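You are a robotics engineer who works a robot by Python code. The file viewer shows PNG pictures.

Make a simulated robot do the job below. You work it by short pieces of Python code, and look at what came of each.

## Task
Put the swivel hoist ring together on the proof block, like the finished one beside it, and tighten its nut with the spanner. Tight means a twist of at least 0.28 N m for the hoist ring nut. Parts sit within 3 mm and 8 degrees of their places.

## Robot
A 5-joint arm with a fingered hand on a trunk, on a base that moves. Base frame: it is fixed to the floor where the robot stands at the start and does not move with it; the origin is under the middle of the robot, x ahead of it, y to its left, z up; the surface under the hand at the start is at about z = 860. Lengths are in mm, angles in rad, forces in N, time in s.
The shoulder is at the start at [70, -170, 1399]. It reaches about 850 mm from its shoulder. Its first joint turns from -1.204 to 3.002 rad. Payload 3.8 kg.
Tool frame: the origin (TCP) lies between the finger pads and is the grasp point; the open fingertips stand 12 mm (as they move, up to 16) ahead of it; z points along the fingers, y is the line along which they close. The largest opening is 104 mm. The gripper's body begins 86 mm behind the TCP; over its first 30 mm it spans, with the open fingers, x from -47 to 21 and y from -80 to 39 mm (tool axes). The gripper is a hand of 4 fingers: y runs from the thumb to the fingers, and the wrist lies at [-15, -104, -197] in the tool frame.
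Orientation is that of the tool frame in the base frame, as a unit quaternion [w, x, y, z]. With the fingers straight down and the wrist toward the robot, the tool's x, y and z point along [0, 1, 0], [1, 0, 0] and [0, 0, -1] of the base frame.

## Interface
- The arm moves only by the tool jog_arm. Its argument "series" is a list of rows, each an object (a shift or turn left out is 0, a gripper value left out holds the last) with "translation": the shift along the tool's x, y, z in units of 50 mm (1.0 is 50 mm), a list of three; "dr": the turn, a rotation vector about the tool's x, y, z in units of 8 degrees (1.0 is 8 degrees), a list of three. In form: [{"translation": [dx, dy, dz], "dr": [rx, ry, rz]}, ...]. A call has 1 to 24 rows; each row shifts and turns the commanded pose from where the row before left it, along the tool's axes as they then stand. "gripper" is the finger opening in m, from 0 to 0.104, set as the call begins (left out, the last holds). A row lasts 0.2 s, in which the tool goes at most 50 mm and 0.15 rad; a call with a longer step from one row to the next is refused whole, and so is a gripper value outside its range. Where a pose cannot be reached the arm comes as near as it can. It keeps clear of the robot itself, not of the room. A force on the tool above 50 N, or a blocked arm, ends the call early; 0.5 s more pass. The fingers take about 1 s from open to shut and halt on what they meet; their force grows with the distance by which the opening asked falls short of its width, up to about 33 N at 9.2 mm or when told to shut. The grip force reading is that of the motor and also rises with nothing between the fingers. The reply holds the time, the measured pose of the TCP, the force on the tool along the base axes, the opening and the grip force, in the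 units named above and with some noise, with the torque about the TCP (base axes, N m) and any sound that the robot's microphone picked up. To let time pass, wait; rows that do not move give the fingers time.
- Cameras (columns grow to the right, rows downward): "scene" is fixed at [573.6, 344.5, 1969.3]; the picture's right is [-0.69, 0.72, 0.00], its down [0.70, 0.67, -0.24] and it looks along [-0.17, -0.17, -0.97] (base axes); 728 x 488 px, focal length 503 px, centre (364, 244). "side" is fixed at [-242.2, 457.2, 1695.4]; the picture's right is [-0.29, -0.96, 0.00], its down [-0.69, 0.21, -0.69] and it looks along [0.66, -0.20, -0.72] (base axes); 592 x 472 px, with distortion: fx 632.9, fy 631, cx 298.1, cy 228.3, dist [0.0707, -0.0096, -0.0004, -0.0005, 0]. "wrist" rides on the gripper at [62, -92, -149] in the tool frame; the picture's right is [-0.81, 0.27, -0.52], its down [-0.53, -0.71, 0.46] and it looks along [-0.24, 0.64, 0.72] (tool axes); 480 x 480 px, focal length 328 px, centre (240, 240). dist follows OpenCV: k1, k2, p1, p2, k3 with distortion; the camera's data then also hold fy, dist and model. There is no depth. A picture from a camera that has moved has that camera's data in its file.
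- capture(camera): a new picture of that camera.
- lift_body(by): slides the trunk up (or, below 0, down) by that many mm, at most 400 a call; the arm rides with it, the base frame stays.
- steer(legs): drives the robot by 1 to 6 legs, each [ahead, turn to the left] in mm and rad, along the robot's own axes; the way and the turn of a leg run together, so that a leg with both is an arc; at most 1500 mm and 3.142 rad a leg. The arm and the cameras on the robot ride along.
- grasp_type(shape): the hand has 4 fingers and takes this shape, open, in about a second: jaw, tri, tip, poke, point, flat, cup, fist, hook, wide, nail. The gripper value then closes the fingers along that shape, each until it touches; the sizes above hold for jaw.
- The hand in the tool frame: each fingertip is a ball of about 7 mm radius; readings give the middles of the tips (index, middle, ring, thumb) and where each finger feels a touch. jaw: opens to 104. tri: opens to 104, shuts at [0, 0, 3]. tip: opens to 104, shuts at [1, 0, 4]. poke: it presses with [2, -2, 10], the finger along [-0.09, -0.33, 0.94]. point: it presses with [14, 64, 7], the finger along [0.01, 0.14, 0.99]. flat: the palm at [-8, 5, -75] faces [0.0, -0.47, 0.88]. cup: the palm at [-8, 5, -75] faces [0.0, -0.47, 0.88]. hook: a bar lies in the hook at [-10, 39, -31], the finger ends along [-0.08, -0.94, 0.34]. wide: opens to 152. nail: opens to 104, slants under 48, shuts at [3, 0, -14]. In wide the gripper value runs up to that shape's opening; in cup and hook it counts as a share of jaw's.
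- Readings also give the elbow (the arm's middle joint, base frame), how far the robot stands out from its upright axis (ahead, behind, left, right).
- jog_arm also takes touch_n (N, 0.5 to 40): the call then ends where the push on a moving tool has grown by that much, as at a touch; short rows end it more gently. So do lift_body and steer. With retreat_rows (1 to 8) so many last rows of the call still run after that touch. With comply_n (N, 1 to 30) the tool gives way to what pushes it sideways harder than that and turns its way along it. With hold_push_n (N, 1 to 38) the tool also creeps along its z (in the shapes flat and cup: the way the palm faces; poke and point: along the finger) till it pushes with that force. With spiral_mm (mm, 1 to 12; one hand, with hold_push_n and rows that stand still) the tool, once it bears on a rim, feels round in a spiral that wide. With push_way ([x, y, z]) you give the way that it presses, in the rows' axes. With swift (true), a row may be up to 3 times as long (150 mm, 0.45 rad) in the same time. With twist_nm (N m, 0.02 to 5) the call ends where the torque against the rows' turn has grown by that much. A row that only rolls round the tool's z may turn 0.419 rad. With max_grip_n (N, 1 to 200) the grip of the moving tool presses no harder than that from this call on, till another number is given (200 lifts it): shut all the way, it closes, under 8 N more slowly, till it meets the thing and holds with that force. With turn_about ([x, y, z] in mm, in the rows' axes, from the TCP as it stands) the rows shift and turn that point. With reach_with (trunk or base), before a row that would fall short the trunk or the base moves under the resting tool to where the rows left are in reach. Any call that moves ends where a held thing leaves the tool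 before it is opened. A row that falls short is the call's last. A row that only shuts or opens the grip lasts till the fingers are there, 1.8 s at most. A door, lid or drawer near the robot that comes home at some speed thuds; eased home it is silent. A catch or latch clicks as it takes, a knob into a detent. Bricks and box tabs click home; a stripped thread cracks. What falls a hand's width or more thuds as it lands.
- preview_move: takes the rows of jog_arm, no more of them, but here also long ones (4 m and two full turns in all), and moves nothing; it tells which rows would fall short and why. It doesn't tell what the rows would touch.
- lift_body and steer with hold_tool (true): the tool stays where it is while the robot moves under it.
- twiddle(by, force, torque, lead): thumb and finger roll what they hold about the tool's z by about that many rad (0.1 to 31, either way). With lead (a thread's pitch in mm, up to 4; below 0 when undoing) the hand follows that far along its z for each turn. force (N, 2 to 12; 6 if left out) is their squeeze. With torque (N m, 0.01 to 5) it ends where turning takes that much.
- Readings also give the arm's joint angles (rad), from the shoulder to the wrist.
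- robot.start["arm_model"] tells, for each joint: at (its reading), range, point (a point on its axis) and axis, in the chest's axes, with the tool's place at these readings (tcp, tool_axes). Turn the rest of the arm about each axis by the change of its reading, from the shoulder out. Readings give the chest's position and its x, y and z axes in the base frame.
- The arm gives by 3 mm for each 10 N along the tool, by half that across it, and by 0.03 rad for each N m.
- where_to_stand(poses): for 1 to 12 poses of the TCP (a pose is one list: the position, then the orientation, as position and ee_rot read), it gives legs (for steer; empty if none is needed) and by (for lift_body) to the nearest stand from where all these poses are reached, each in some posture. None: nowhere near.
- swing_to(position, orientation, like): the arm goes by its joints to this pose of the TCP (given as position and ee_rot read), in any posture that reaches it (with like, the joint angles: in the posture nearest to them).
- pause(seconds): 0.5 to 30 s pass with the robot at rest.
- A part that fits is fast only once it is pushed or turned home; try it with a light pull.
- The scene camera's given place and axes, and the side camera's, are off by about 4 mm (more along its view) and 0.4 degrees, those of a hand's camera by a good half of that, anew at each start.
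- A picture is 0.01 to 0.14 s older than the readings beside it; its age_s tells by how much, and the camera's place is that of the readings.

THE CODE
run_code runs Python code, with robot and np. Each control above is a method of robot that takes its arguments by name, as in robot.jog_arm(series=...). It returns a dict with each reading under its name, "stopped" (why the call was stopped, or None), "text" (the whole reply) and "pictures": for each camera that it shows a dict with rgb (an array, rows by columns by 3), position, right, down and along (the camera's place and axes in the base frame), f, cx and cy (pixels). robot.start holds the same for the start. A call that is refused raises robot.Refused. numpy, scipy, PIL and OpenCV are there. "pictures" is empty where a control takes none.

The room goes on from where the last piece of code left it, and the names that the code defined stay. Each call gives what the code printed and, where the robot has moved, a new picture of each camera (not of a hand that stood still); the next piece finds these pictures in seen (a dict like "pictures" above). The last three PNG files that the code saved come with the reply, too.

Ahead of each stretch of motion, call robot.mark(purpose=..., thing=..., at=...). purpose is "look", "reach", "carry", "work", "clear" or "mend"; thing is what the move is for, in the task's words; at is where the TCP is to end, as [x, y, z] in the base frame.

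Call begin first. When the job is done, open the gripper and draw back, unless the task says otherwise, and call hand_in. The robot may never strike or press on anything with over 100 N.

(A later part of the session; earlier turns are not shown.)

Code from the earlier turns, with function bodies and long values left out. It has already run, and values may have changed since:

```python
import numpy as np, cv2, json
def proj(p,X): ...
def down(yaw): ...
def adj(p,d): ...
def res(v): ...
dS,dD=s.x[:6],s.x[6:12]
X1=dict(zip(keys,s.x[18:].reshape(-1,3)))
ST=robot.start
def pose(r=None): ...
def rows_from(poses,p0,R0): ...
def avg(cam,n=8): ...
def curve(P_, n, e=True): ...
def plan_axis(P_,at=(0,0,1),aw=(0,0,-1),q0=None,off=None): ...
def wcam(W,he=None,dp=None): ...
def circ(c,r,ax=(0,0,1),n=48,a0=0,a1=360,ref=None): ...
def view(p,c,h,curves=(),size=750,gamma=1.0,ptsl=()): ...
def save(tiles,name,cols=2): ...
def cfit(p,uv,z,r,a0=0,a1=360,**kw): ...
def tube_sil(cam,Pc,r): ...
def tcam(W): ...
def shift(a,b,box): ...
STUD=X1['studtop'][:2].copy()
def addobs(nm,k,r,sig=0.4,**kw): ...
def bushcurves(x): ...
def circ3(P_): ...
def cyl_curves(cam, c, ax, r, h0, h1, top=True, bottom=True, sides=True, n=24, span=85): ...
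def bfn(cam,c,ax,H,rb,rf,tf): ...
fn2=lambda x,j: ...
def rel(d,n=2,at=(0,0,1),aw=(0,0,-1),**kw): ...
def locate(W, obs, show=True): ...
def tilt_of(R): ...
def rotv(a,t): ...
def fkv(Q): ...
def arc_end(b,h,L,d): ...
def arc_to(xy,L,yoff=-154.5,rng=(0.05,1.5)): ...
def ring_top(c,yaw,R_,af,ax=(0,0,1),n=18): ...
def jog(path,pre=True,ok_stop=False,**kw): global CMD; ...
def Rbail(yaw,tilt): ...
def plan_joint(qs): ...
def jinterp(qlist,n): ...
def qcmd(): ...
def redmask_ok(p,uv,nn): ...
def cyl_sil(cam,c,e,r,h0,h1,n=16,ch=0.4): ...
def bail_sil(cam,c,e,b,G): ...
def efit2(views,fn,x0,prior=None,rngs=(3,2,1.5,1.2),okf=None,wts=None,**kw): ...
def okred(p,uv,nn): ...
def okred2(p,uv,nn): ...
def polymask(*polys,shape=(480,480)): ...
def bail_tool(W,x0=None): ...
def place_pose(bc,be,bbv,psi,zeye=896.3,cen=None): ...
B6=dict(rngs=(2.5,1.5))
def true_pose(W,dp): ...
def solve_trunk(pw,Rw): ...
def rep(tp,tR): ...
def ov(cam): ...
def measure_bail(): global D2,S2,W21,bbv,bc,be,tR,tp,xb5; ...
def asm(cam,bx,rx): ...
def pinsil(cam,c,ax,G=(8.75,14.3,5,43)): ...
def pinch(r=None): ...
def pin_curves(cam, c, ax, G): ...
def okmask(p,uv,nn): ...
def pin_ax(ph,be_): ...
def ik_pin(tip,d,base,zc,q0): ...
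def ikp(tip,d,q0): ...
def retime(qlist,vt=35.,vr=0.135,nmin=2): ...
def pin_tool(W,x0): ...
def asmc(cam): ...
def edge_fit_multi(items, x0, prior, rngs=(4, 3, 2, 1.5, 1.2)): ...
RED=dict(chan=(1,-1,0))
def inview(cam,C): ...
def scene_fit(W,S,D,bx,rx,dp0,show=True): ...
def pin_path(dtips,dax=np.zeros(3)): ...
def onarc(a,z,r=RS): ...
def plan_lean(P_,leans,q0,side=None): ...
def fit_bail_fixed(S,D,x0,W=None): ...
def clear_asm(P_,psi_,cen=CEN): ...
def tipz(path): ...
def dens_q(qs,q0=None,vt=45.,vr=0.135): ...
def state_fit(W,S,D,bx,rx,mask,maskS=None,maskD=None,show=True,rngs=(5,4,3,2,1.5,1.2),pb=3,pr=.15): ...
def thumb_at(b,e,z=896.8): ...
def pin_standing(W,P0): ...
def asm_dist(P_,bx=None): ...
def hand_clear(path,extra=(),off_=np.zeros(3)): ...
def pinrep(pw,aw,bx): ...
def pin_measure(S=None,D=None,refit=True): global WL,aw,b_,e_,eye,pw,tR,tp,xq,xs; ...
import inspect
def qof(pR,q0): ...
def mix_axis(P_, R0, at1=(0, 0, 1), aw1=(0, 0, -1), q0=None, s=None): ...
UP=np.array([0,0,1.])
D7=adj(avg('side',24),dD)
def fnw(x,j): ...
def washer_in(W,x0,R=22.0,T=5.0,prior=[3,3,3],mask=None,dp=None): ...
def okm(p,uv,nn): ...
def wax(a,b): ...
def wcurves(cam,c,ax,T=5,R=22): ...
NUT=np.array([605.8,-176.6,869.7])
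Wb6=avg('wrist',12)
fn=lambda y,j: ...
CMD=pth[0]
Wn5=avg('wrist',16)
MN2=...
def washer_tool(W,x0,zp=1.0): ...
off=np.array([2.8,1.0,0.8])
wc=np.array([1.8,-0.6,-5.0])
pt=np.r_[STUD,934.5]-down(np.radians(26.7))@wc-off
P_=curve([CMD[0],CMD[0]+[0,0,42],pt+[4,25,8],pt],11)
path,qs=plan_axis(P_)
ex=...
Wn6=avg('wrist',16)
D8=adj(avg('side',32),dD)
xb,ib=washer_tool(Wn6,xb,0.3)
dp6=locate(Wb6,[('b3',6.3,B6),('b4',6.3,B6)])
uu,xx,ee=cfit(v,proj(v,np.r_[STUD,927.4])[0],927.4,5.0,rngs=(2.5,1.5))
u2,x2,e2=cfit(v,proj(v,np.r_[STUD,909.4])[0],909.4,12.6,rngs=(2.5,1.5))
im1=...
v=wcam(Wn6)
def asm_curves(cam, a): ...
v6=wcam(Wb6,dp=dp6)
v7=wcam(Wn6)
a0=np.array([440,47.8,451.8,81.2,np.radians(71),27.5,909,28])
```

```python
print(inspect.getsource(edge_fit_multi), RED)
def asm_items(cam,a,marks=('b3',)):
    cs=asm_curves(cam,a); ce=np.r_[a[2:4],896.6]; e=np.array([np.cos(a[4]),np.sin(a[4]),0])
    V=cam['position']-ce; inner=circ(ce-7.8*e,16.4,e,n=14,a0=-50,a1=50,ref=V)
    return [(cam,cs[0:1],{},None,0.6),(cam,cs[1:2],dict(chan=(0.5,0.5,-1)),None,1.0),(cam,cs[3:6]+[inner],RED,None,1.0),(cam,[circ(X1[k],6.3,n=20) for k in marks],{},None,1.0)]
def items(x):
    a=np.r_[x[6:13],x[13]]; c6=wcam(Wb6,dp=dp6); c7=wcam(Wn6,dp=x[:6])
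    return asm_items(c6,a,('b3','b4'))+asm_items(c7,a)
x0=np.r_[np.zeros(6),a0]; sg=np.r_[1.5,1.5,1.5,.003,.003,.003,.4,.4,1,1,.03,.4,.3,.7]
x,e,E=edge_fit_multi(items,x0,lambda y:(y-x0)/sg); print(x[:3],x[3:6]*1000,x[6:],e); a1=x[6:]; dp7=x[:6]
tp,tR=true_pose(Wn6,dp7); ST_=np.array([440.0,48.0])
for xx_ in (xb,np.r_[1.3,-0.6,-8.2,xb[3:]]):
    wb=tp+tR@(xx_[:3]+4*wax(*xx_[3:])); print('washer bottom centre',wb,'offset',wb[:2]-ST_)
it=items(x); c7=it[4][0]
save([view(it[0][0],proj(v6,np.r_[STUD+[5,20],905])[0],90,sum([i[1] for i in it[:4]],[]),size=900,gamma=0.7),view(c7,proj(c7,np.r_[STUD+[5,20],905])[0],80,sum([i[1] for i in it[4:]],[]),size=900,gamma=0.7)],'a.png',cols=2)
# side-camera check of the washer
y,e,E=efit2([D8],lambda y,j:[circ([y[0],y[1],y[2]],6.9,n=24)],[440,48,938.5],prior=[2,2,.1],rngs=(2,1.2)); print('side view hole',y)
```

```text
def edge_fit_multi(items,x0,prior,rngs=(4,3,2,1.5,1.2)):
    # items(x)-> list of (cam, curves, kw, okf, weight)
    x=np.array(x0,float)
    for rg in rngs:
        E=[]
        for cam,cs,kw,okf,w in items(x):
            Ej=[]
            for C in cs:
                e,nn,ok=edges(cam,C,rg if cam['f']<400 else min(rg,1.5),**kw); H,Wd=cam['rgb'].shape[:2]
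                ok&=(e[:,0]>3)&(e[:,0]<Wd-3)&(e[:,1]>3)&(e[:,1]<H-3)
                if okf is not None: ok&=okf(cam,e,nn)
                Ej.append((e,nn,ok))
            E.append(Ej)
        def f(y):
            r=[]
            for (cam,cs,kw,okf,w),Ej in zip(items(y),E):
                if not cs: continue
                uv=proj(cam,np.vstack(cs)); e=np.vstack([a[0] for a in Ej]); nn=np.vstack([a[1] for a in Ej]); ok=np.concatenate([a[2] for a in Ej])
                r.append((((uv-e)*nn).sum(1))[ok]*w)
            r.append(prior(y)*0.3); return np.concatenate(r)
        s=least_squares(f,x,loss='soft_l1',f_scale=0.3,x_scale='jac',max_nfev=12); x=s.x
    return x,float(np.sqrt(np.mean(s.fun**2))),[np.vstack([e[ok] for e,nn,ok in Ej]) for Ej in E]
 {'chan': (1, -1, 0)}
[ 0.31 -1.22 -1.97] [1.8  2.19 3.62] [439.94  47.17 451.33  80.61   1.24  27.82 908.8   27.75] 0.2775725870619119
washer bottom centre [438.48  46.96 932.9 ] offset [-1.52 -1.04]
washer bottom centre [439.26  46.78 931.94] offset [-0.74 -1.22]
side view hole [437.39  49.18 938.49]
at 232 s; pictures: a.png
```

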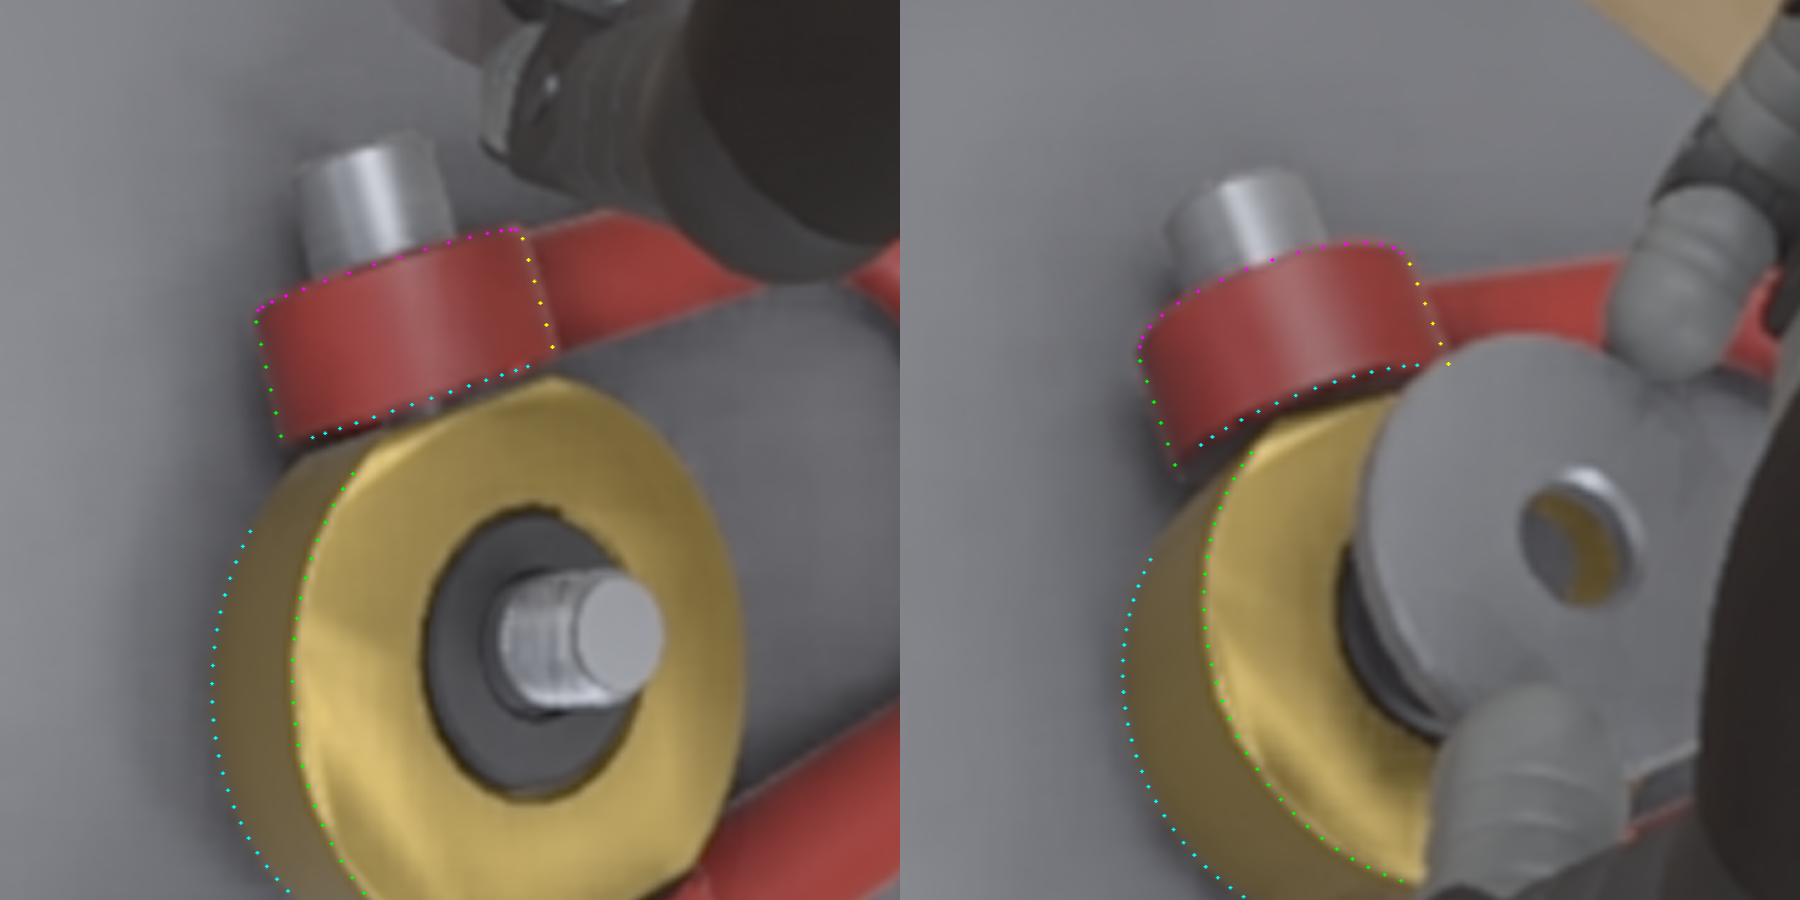

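```python
d=np.array([1.2,0.9,0])
path,qs=plan_axis([CMD[0]+d+[0,0,-s] for s in (2,4,5.5,7,8.5,10,12)])
r=jog(path,touch_n=1.8,ok_stop=True); print(r['stopped'])
Wn7=avg('wrist',16); D8=adj(avg('side',32),dD); v=wcam(Wn7)
xb,ib=washer_tool(Wn7,xb,0.5)
save([view(v,(235,300),60,[],size=800,gamma=0.7),view(D8,proj(D8,np.r_[STUD,920])[0],28,[],size=800,gamma=0.7)],'a.png',cols=2)
```

```text
clock: 233.7 | position: [441.3, 47.6, 921.5] | force: [0.4, 0.1, -0.4] | ft_torque: [0.03, -0.02, 0.01] | grip_width: 36.6 | gripper_force: 5.4 | fingertips: [[1.4, 25.7, -12.7], [-8.5, -2.7, -56.6], [-25.5, -5.3, -64.5], [2.0, -27.0, -14.6]] | touch: [[-0.2, 22.2, -7.1], -, -, [2.0, -22.4, -8.2]] | joint angles: [-0.215, 0.003, 0.0, 1.805, 0.0, -0.951, 0.012] | stopped in row 5: the force on the tool changed by as much as was asked; the commanded pose now lies on the row's line, as far along as the tool got
   cmd [439.57  46.97 922.79] fk [442.35  47.8  922.79] yaw 26.1
stopped in row 5: the force on the tool changed by as much as was asked; the commanded pose now lies on the row's line, as far along as the tool got
washer in tool [ 1.89 -1.28 -9.03] tilt [-0.33 -0.34] rms 0.23
at 234 s; pictures: scene, wrist, side, a.png
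```

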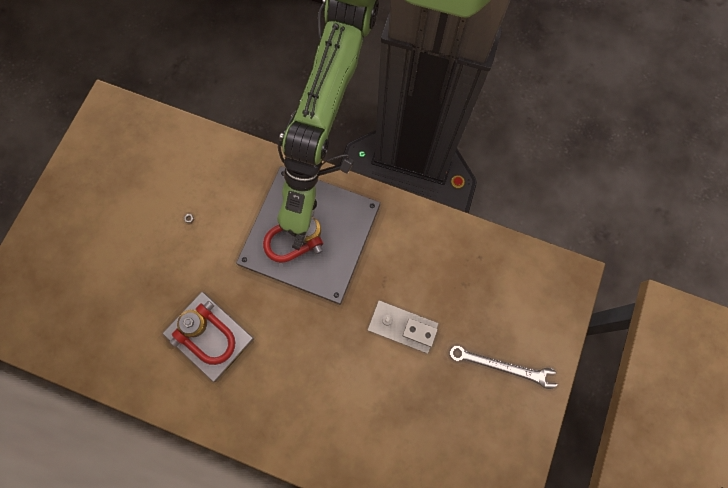

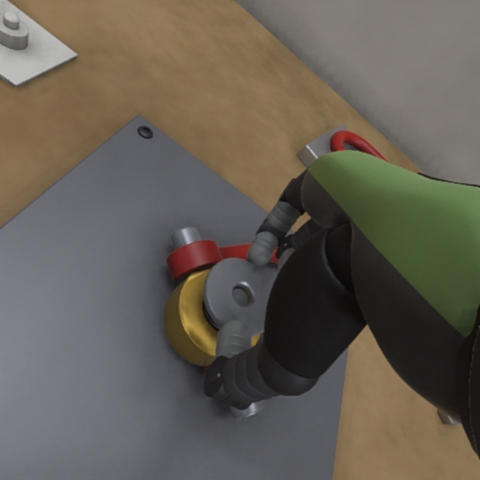

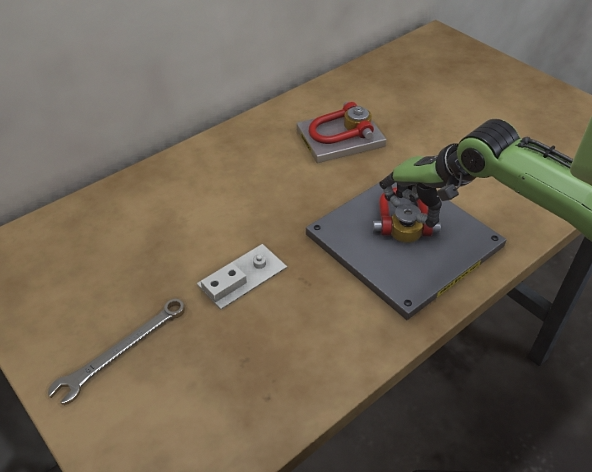

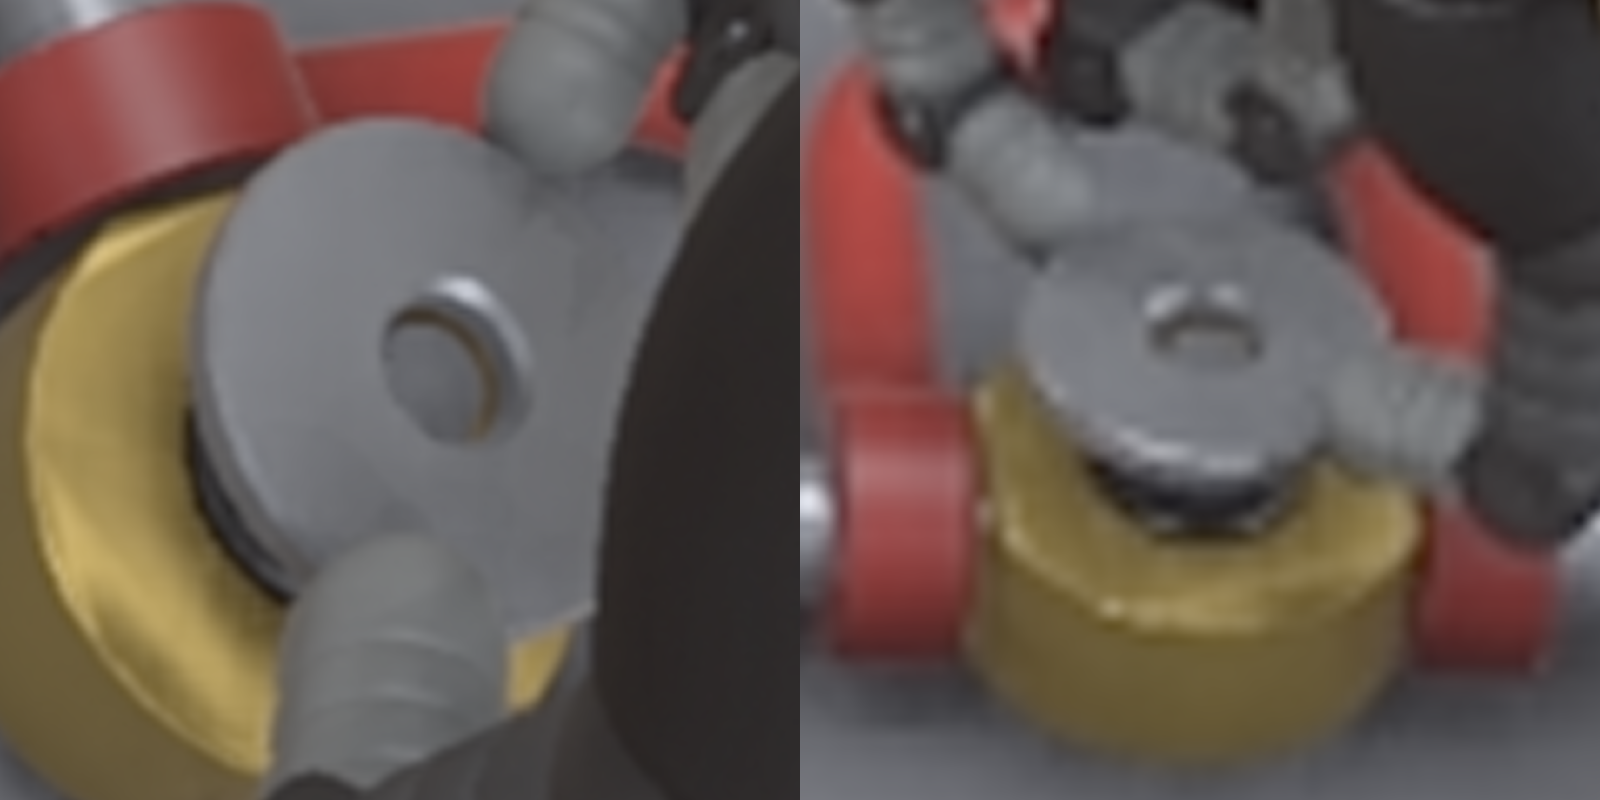

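```python
def pose_fit(W,x0=np.zeros(6),extra=None):
    def items(x):
        c=wcam(W,dp=x); return asm_items(c,a1)+([] if extra is None else extra(c))
    sg=np.r_[1.5,1.5,1.5,.003,.003,.003]
    x,e,E=edge_fit_multi(items,x0,lambda y:y/sg); print('dp',x[:3],x[3:]*1000,'rms %.2f'%e); return x
dp7=pose_fit(Wn7); c7=wcam(Wn7,dp=dp7); tp,tR=true_pose(Wn7,dp7)
wtop=tp+tR@xb[:3]; wbot=tp+tR@(xb[:3]+4*wax(*xb[3:])); print(tp,wtop,wbot)
V=c7['position']-wbot; V[2]=0
cs=[circ(np.r_[ST_,927.4],5,n=24),circ(np.r_[ST_,926.4],6,n=24),circ(wbot,6.5,n=24),circ(wtop,6.9,n=24)]
i0=view(c7,proj(c7,wbot)[0],20,[],size=660,gamma=0.8); i1=view(c7,proj(c7,wbot)[0],20,cs,size=660,gamma=0.8)
i2=view(D8,proj(D8,wbot)[0],9,cs,size=660,gamma=0.8)
save([i0,i1,i2],'a.png',cols=3)
```

```text
dp [ 1.15 -0.4  -0.09] [3.78 0.45 1.88] rms 0.21
[442.45  47.2  921.41] [440.58  48.3  930.47] [440.52  48.28 926.47]
at 234 s; pictures: a.png
```

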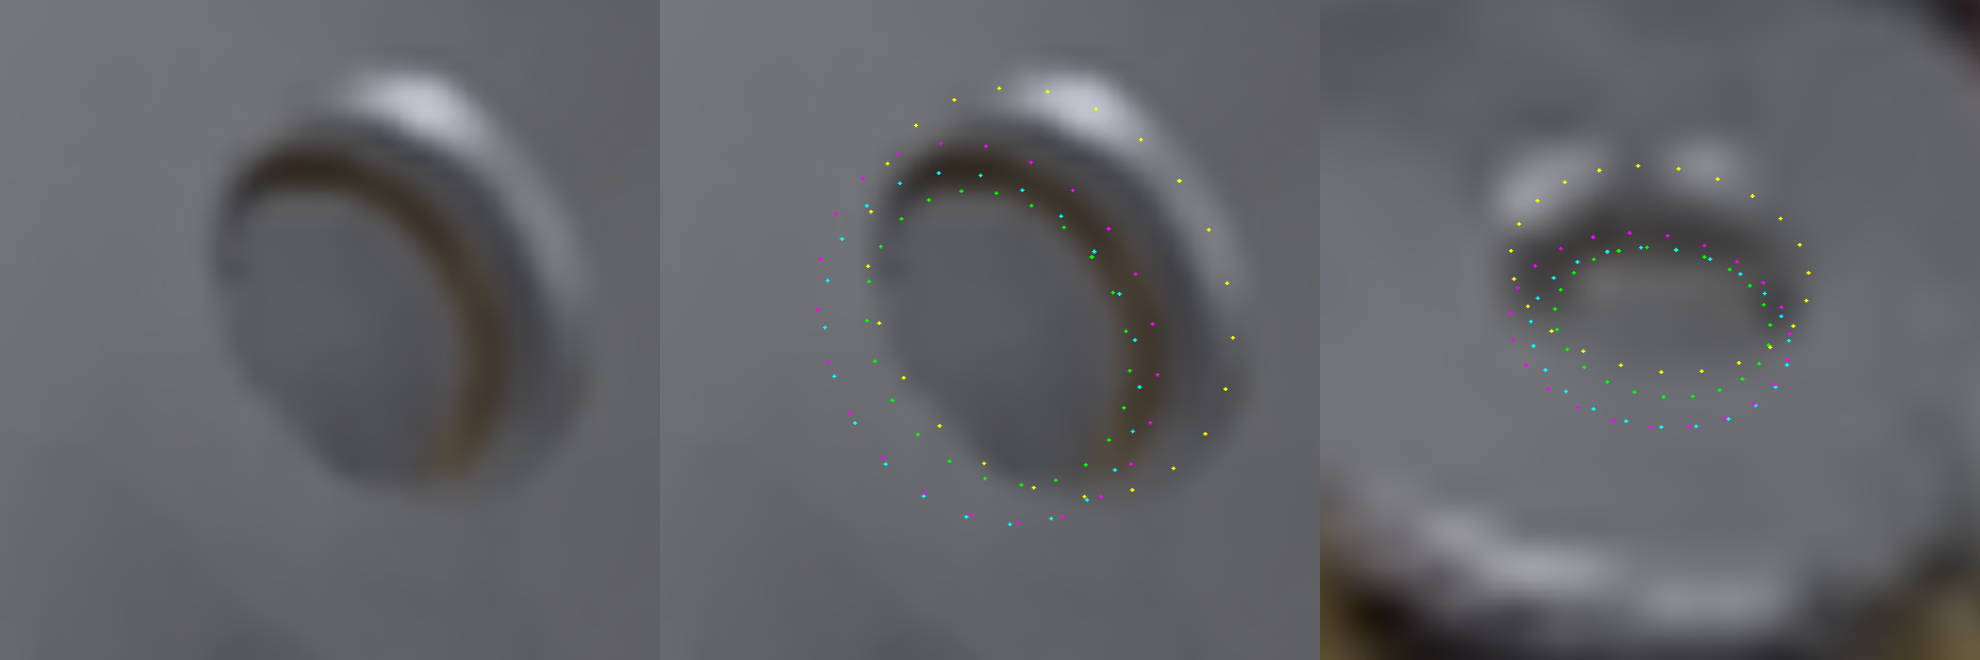

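```python
d=np.array([-0.8,-0.3,0])
path,qs=plan_axis([CMD[0]+d+[0,0,-s] for s in (0.5,2,4,6.5,9,12,14.5,16.5,18,19,20)])
r=jog(path,touch_n=3,ok_stop=True); print(r['stopped'])
Wn8=avg('wrist',16); D8=adj(avg('side',32),dD); v=wcam(Wn8)
xb,ib=washer_tool(Wn8,xb,0.5)
save([view(v,(235,300),60,[],size=800,gamma=0.7),view(D8,proj(D8,np.r_[STUD,915])[0],28,[],size=800,gamma=0.7)],'a.png',cols=2)
```

```text
clock: 235.9 | position: [441.8, 47.6, 910.1] | force: [-0.8, 0.1, -1.0] | ft_torque: [0.02, 0.0, 0.01] | grip_width: 36.5 | gripper_force: 4.8 | fingertips: [[1.4, 25.7, -12.7], [-8.5, -2.7, -56.6], [-25.5, -5.3, -64.5], [1.5, -26.5, -14.1]] | touch: [[0.0, 21.9, -6.1], -, -, [2.5, -22.5, -7.5]] | joint angles: [-0.213, 0.002, 0.0, 1.756, 0.0, -0.906, 0.012] | stopped in row 9: the force on the tool changed by as much as was asked; the commanded pose now lies on the row's line, as far along as the tool got
   cmd [438.77  46.67 909.2 ] fk [441.12  47.67 909.2 ] yaw 26.1
stopped in row 9: the force on the tool changed by as much as was asked; the commanded pose now lies on the row's line, as far along as the tool got
washer in tool [ 1.79 -0.82 -8.59] tilt [ 0.4  -1.18] rms 0.42
at 236 s; pictures: scene, wrist, side, a.png
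```

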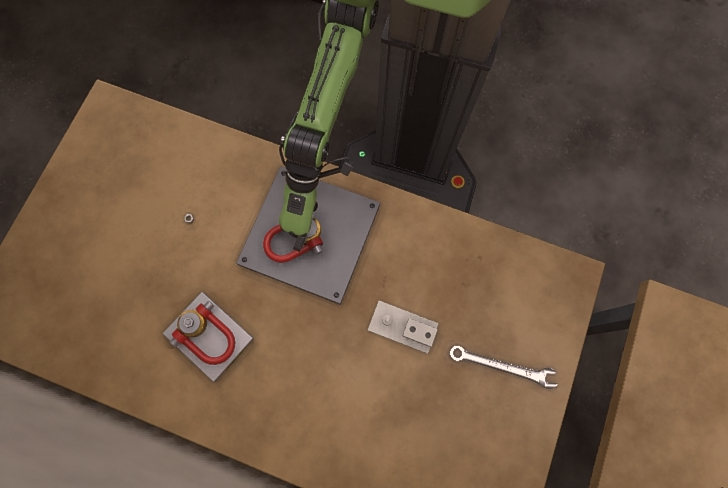

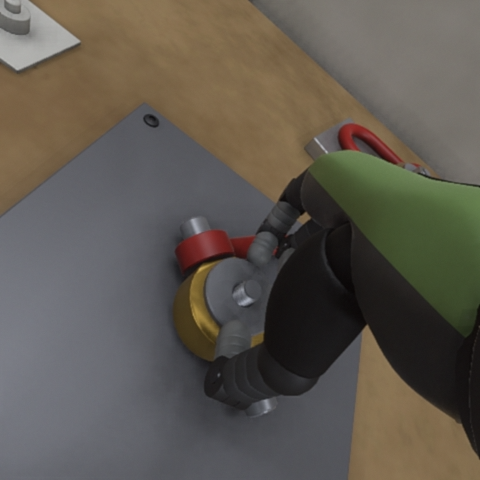

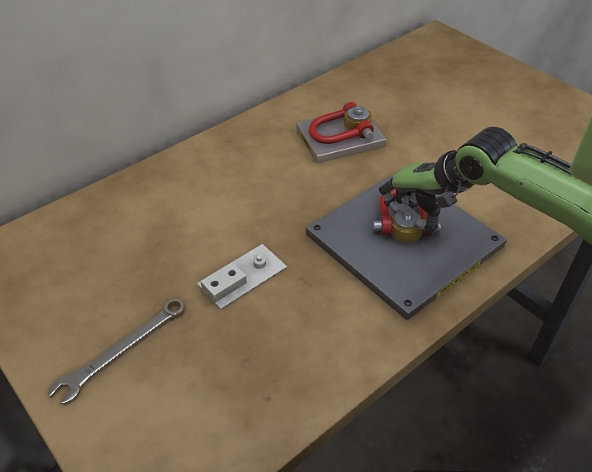

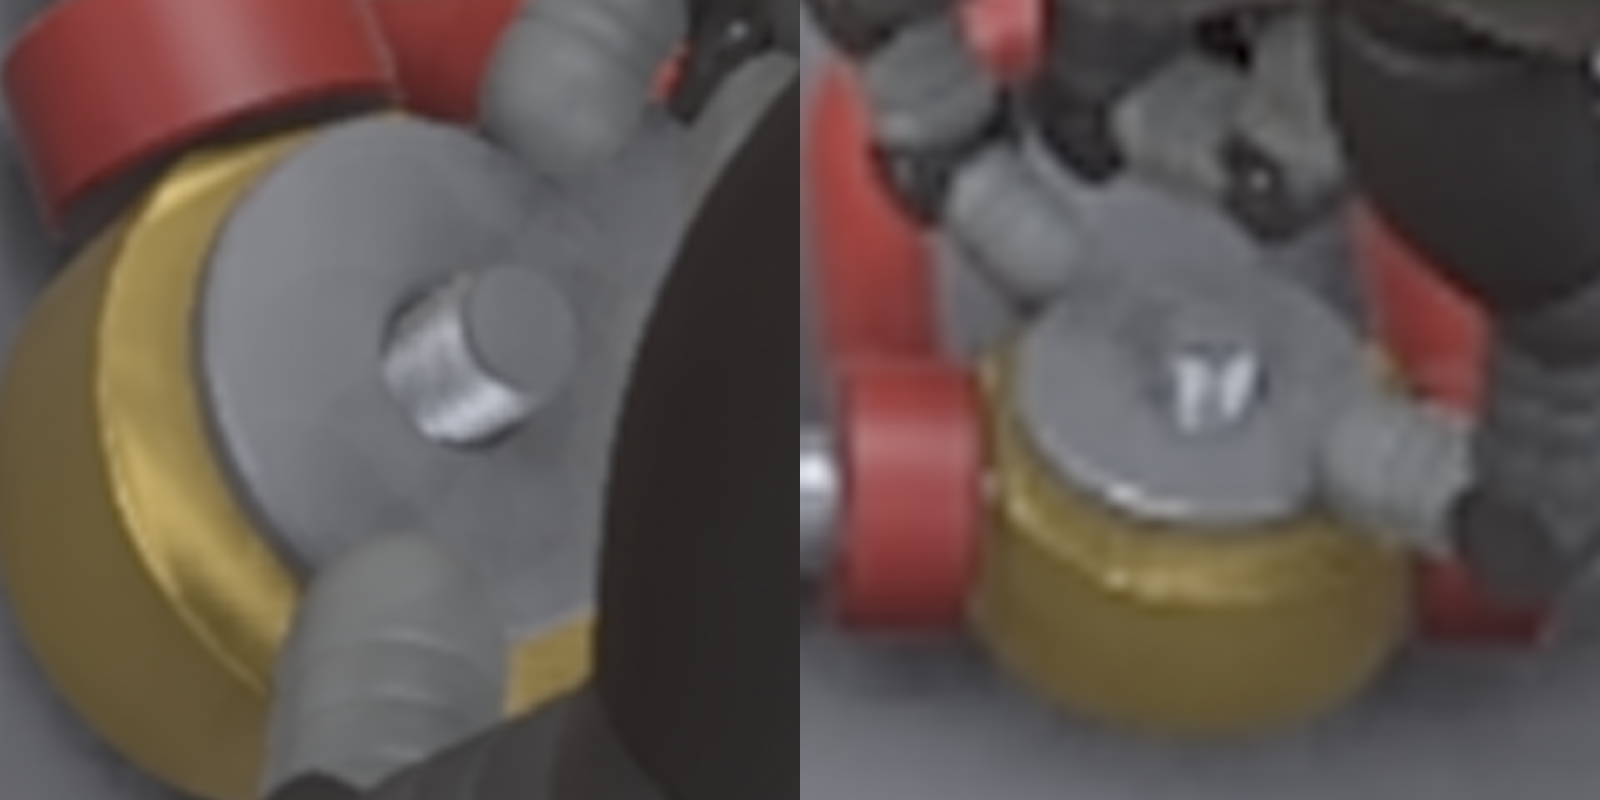

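```python
dp8=pose_fit(Wn8); c8=wcam(Wn8,dp=dp8); tp,tR=true_pose(Wn8,dp8); c8['mask']=MN2
print(tp,tp+tR@xb[:3])
y,e,E=efit2([c8,D8],lambda y,j:[circ([y[0],y[1],y[2]],21.8,n=40,a0=60,a1=230)],[440,48,917],prior=[.4,.4,3],rngs=(2.5,1.5,1.2),okf=okm); print('washer top',y,e)
cs=[circ(y,21.8),circ(np.r_[ST_,927.4],5,n=16),circ(np.r_[a1[:2],908.8],27.8)]
sm=np.r_[X1['m_top'][:2],0]
save([view(c8,proj(c8,y)[0],60,cs,size=660,gamma=0.7),view(D8,proj(D8,y)[0],24,cs,size=660,gamma=0.7),view(D8,proj(D8,sm+[0,0,915])[0],20,[circ(sm+[0,0,913.6],21.8),circ(sm+[0,0,908.8],27.8)],size=660,gamma=0.7)],'a.png',cols=3)
```

```text
dp [-0.13 -0.23 -1.54] [3.37 0.93 2.05] rms 0.24
[441.67  47.37 908.56] [440.25  48.58 917.18]
washer top [440.71  48.56 915.99] 0.31792832092082657
at 236 s; pictures: a.png
```

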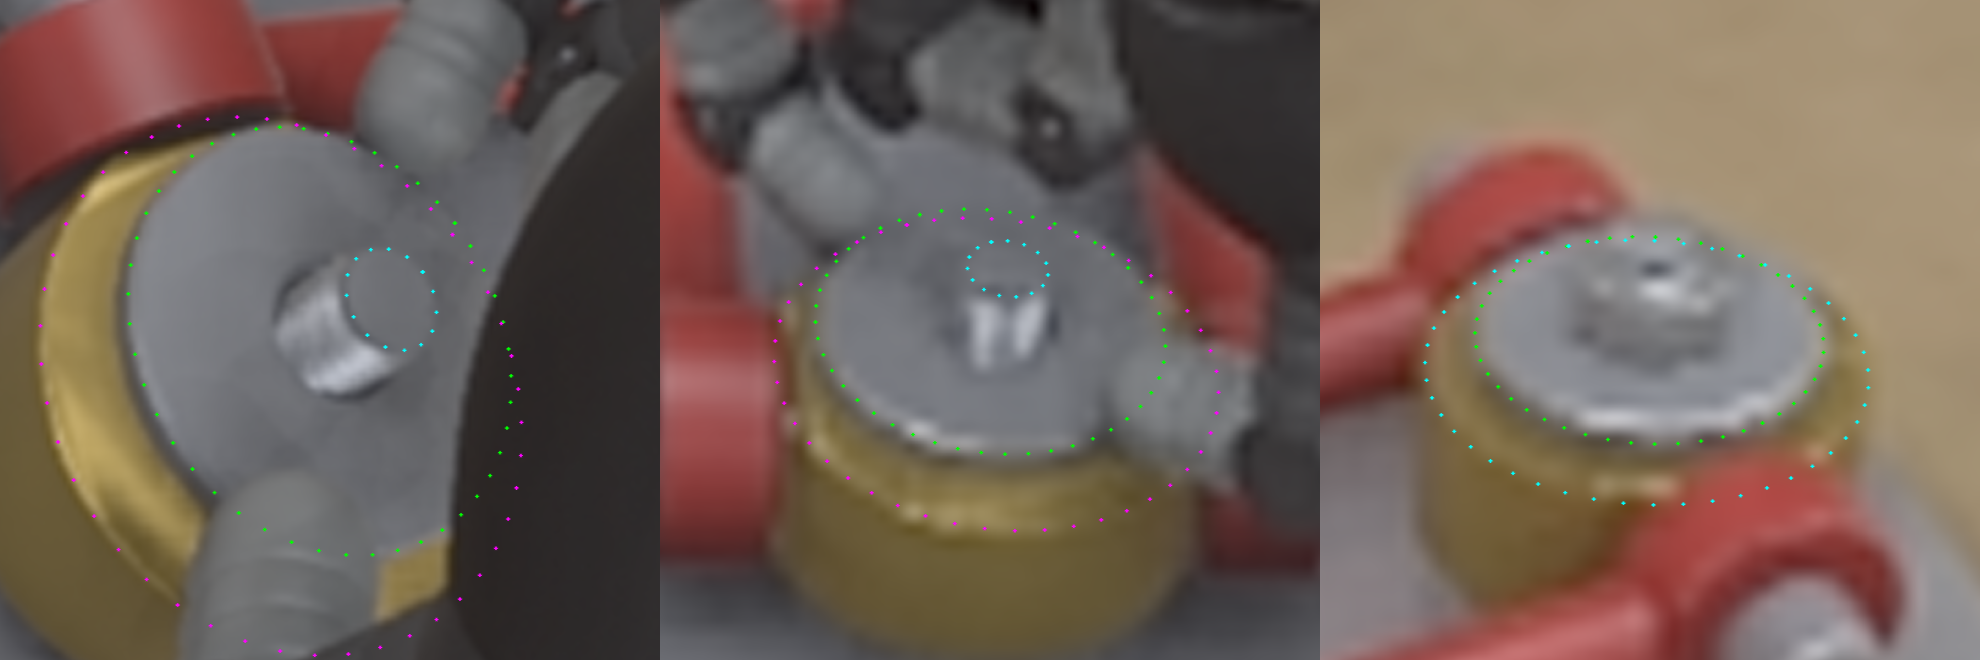

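```python
ims=[]; NV=[]
for nm in ('WL','Wp2','W27','W28','W5','W11','W17','W31','Wn6','Wn7'):
    W=globals()[nm]; c=wcam(W); u=proj(c,NUT)[0]; dist=np.linalg.norm(c['position']-NUT)
    inside=(10<u[0]<470) and (10<u[1]<470) and (NUT-c['position'])@c['along']>0
    print(nm,u.round(0),round(dist),inside)
    if inside: NV.append((nm,c)); ims.append(view(c,u,20*328/((NUT-c['position'])@c['along']),[],size=400,gamma=0.7))
S9=adj(avg('scene',32),dS)
ims.append(view(S9,proj(S9,NUT)[0],10,[],size=400,gamma=0.8)); ims.append(view(D7,proj(D7,NUT)[0],10,[],size=400,gamma=0.8))
save(ims,'a.png',cols=4)
```

```text
WL [411. 113.] 364 True
Wp2 [387. 117.] 364 True
W27 [198. 264.] 316 True
W28 [386. 138.] 360 True
W5 [405. 427.] 436 True
W11 [416. 417.] 433 True
W17 [398. 419.] 449 True
W31 [ 597. -622.] 539 False
Wn6 [446. 412.] 420 True
Wn7 [455. 413.] 415 True
at 236 s; pictures: a.png
```

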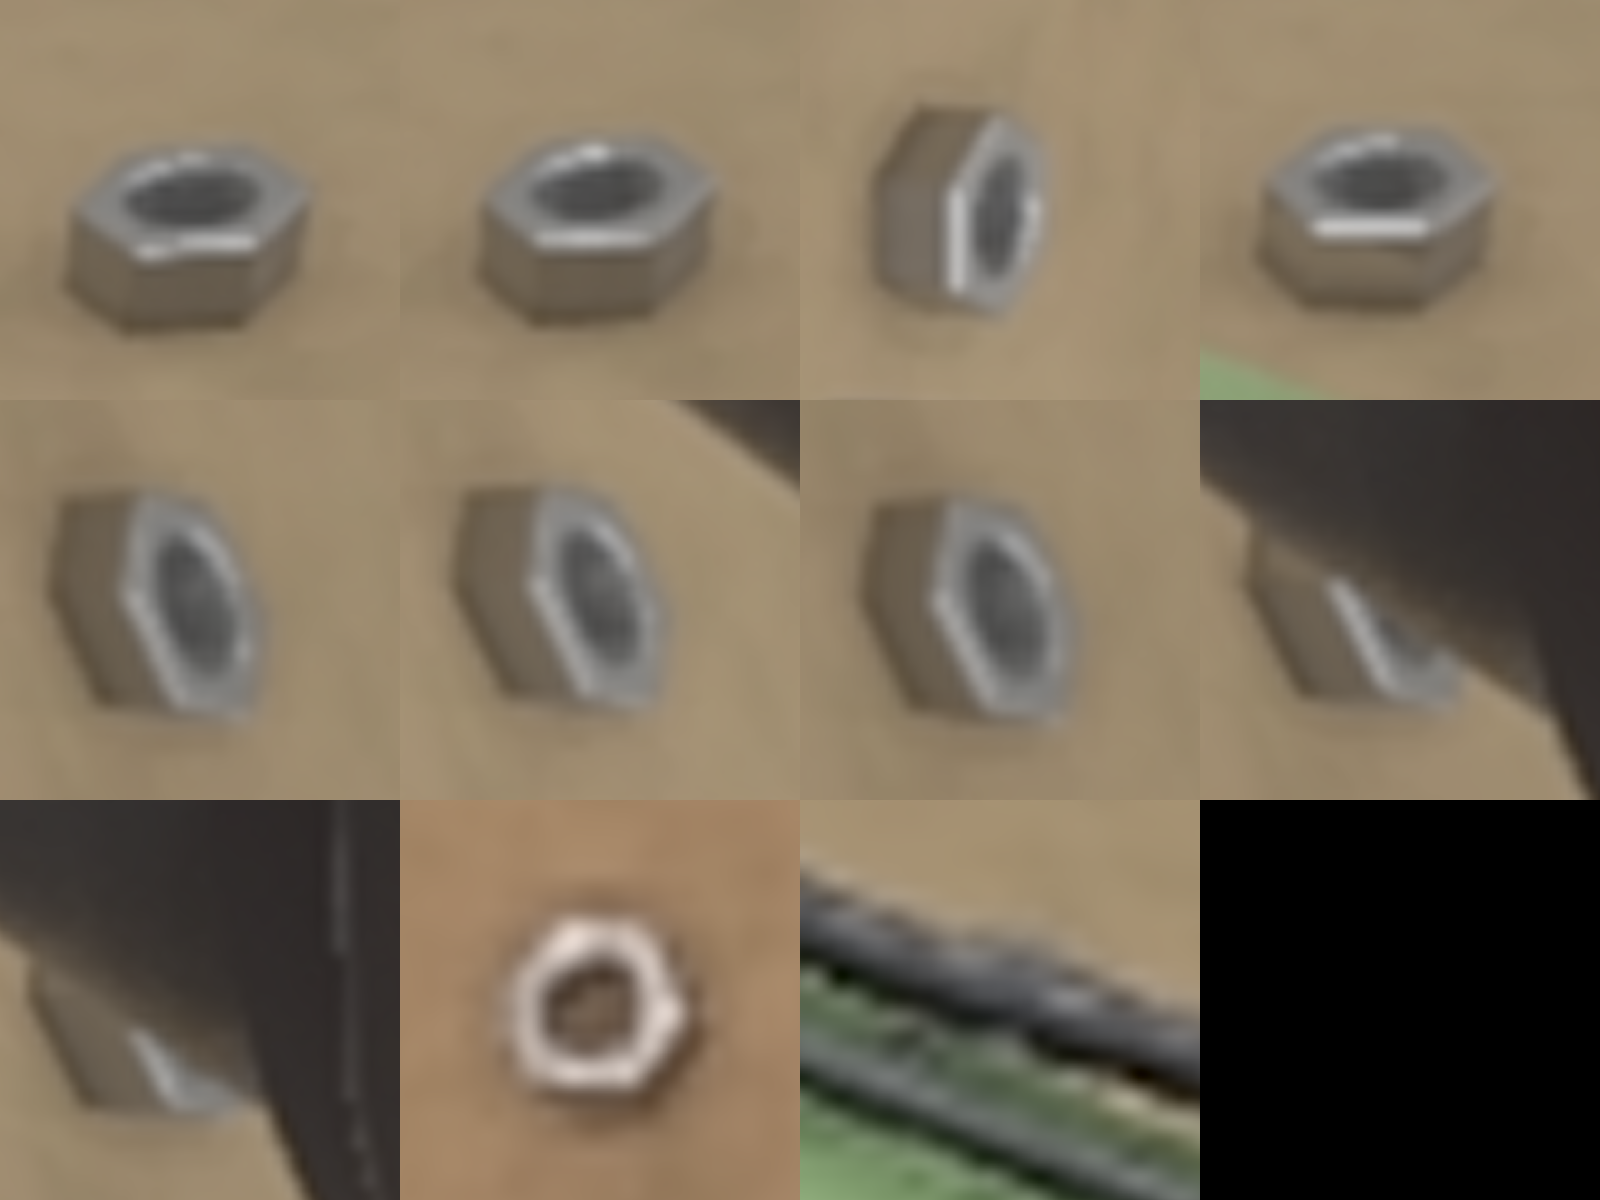

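```python
def hex_curves(cam,c,yaw,af,H,ax=UP,n=5,top=True,sil=True,ins=0.0):
    # c = centre of the top face, ax = up; yaw = normal of a flat
    ax=np.array(ax,float); e1=np.array([np.cos(yaw),np.sin(yaw),0]); e1=e1-ax*(e1@ax); e1/=np.linalg.norm(e1); e2=np.cross(ax,e1)
    out=[]; s=np.linspace(-0.33,0.33,n)[:,None]; side=af/np.sqrt(3)
    for k in range(6):
        nn=np.cos(k*np.pi/3)*e1+np.sin(k*np.pi/3)*e2; tt=np.cross(ax,nn); m=c+nn*af/2
        facing=(cam['position']-m)@nn>0
        out.append(m-nn*ins+s*side*tt-ax*0.3)
        out.append(m+s*side*tt-ax*(H-0.3) if facing else None)
    return out
views=[c for nm,c in NV if nm in('Wp2','W27','W28','W5','W11','W17')]
x0=np.r_[605.8,-176.6,869.7,np.radians(-45),19,10,np.zeros(2*len(views))]
keep=[[i for i,C in enumerate(hex_curves(v,x0[:3],x0[3],19,10)) if C is not None] for v in views]
def hc(cam,c,yaw,af,H,keep,ax=UP):
    far=dict(cam); out=[]
    ax=np.array(ax,float); e1=np.array([np.cos(yaw),np.sin(yaw),0]); e1=e1-ax*(e1@ax); e1/=np.linalg.norm(e1); e2=np.cross(ax,e1); s=np.linspace(-0.33,0.33,5)[:,None]
    for i in keep:
        k=i//2; nn=np.cos(k*np.pi/3)*e1+np.sin(k*np.pi/3)*e2; out.append(c+nn*af/2+s*af/np.sqrt(3)*np.cross(ax,nn)-ax*(0.3 if i%2==0 else H-0.3))
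    return out
fn=lambda x,j:hc(views[j],np.array(x[:3])+np.r_[x[6+2*j:8+2*j],0],x[3],x[4],x[5],keep[j])
x,e,E=efit2(views,fn,x0,prior=np.r_[2,2,1,.3,1,1,np.ones(2*len(views))*1.5],rngs=(2,1.5,1.2,1),minr=1.5); print(x[:3],np.degrees(x[3]),x[4:],e)
save([view(v,proj(v,NUT)[0],20*328/((NUT-v['position'])@v['along']),fn(x,j),size=400,gamma=0.7,ptsl=E[j]) for j,v in enumerate(views)],'a.png',cols=3); xn=x
```

```text
[ 606.63 -176.96  869.5 ] -23.71052248160421 [19.2   9.4   0.95 -0.4   0.2  -1.25  3.13  0.57 -1.54  0.81 -0.24  0.45 -0.66 -0.57] 0.27946650855061117
at 236 s; pictures: a.png
```

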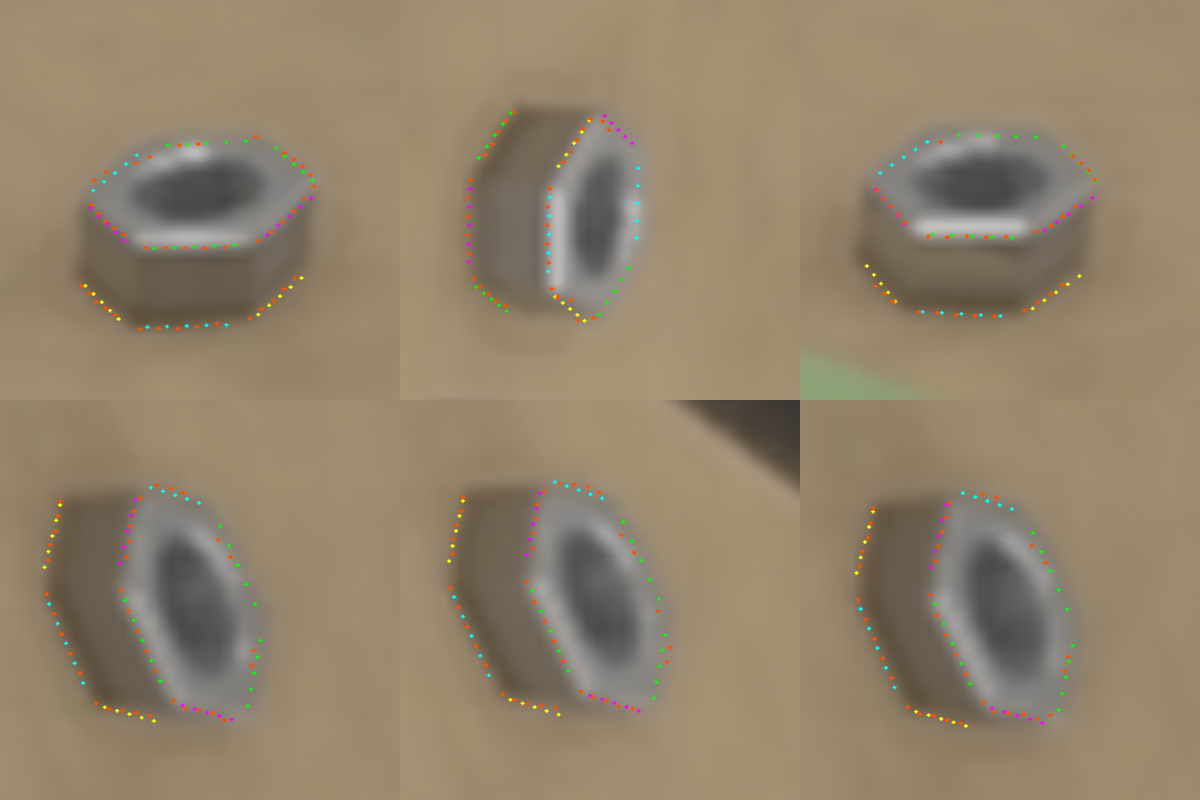

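```python
robot.mark(purpose='clear',thing='washer',at=[441.0,47.5,930.0])
path,qs=plan_axis([CMD[0],CMD[0]+[0,0,1],CMD[0]+[0,0,8],CMD[0]+[0,0,17],CMD[0]+[1,-1,26]])
r=jog(path,gripper=0.051)
Wn9=avg('wrist',12)
NUT=np.array([606.2,-176.8,869.6])
robot.mark(purpose='reach',thing='hoist ring nut',at=[606.2,-176.8,853.0])
pt=np.r_[NUT[:2]-[3,1],873.]
P_=curve([CMD[0],CMD[0]+[50,-60,12],np.r_[pt[:2],935],pt],12)
path,qs=plan_axis(P_); print(np.round(qs,2)); print(hand_clear(path)); print([round(np.linalg.norm(r['dr'])*0.1396,3) for r in rows_from(path,*CMD)],[round(np.linalg.norm(r['translation'])*50) for r in rows_from(path,*CMD)])
print(plan_axis([np.r_[pt[:2],848]],q0=qs[-1])[1])
c=wcam(Wn9); save([view(c,proj(c,np.r_[STUD,915])[0],80,[],size=700,gamma=0.7)],'a.png',cols=1)
```

```text
clock: 237.9 | position: [444.0, 46.6, 935.2] | force: [-1.1, -0.5, -0.4] | ft_torque: [0.02, -0.01, -0.02] | grip_width: 51.0 | gripper_force: 0.1 | fingertips: [[0.9, 31.9, -11.1], [-8.9, -3.1, -46.9], [-24.8, -7.0, -56.2], [-0.1, -33.1, -12.9]] | joint angles: [-0.218, 0.005, 0.0, 1.852, 0.0, -0.995, 0.014]
   cmd [439.77  45.67 935.2 ] fk [442.73  47.08 935.43] yaw 26.1
[[-0.22  0.04  1.86 -0.99  0.07]
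 [-0.21  0.09  1.85 -1.    0.15]
 [-0.2   0.15  1.84 -1.    0.25]
 [-0.19  0.21  1.81 -1.01  0.35]
 [-0.17  0.27  1.77 -1.    0.46]
 [-0.15  0.33  1.72 -1.    0.56]
 [-0.12  0.38  1.66 -0.99  0.66]
 [-0.09  0.42  1.58 -0.97  0.74]
 [-0.06  0.44  1.49 -0.94  0.79]
 [-0.03  0.46  1.39 -0.89  0.83]
 [ 0.01  0.46  1.29 -0.83  0.83]
 [ 0.03  0.45  1.21 -0.76  0.81]]
[26, 31, 38, 49, 61, 58, 54, 47, 38, 26, 12, -3]
[np.float64(0.04), np.float64(0.055), np.float64(0.067), np.float64(0.077), np.float64(0.084), np.float64(0.087), np.float64(0.087), np.float64(0.081), np.float64(0.069), np.float64(0.049), np.float64(0.018), np.float64(0.012)] [15, 21, 25, 28, 30, 31, 31, 30, 28, 25, 21, 15]
[array([ 0.07,  0.42,  1.07, -0.64,  0.75])]
at 238 s; pictures: scene, wrist, side, a.png
```

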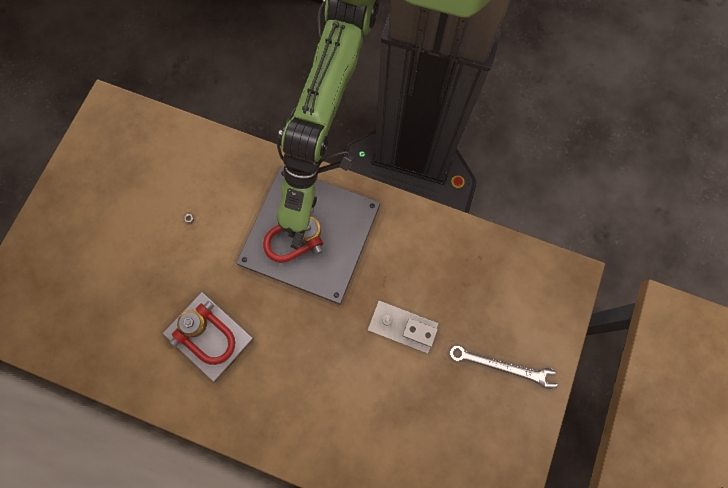

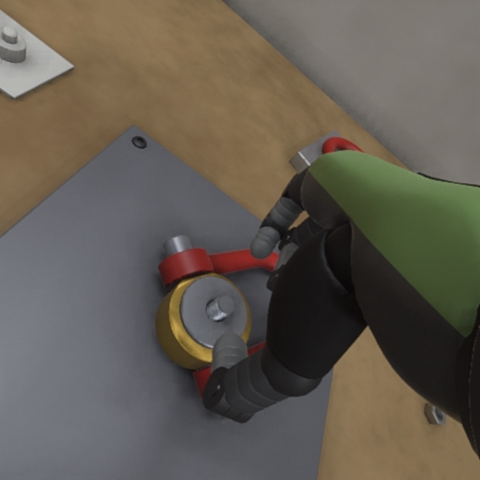

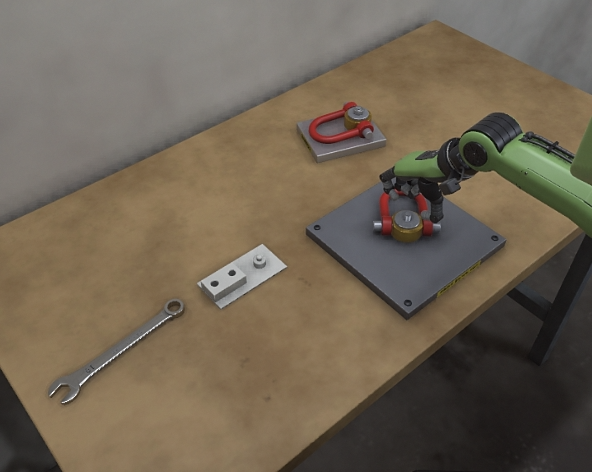

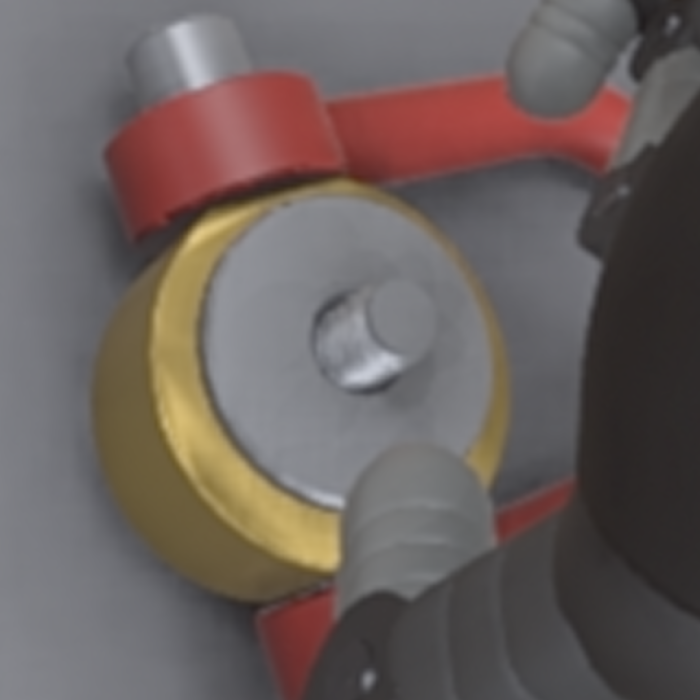

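```python
r=jog(path,gripper=0.031)
Wm0=avg('wrist',16); v=wcam(Wm0); tp,tR=pose()
tips=[tp+tR@np.array(ST['fingertips'][i]) for i in (0,3)]
kp=[i for i,C in enumerate(hex_curves(v,NUT,xn[3],19,10)) if C is not None]
save([view(v,(238,305),60,hc(v,NUT,xn[3],19,10,kp),size=800,gamma=0.7)],'a.png',cols=1)
```

```text
clock: 240.9 | position: [602.8, -178.2, 871.8] | force: [0.1, -0.7, -0.1] | ft_torque: [0.01, 0.01, -0.02] | grip_width: 30.3 | gripper_force: 0.1 | fingertips: [[2.4, 22.0, -13.8], [-8.9, -3.1, -46.9], [-24.2, -7.1, -54.2], [2.3, -23.5, -13.9]] | joint angles: [0.038, 0.447, 0.0, 1.199, 0.0, -0.768, 0.808]
   cmd [ 603.2 -177.8  873. ] fk [ 603.62 -177.73  872.22] yaw -14.4
at 241 s; pictures: scene, wrist, side, a.png
```

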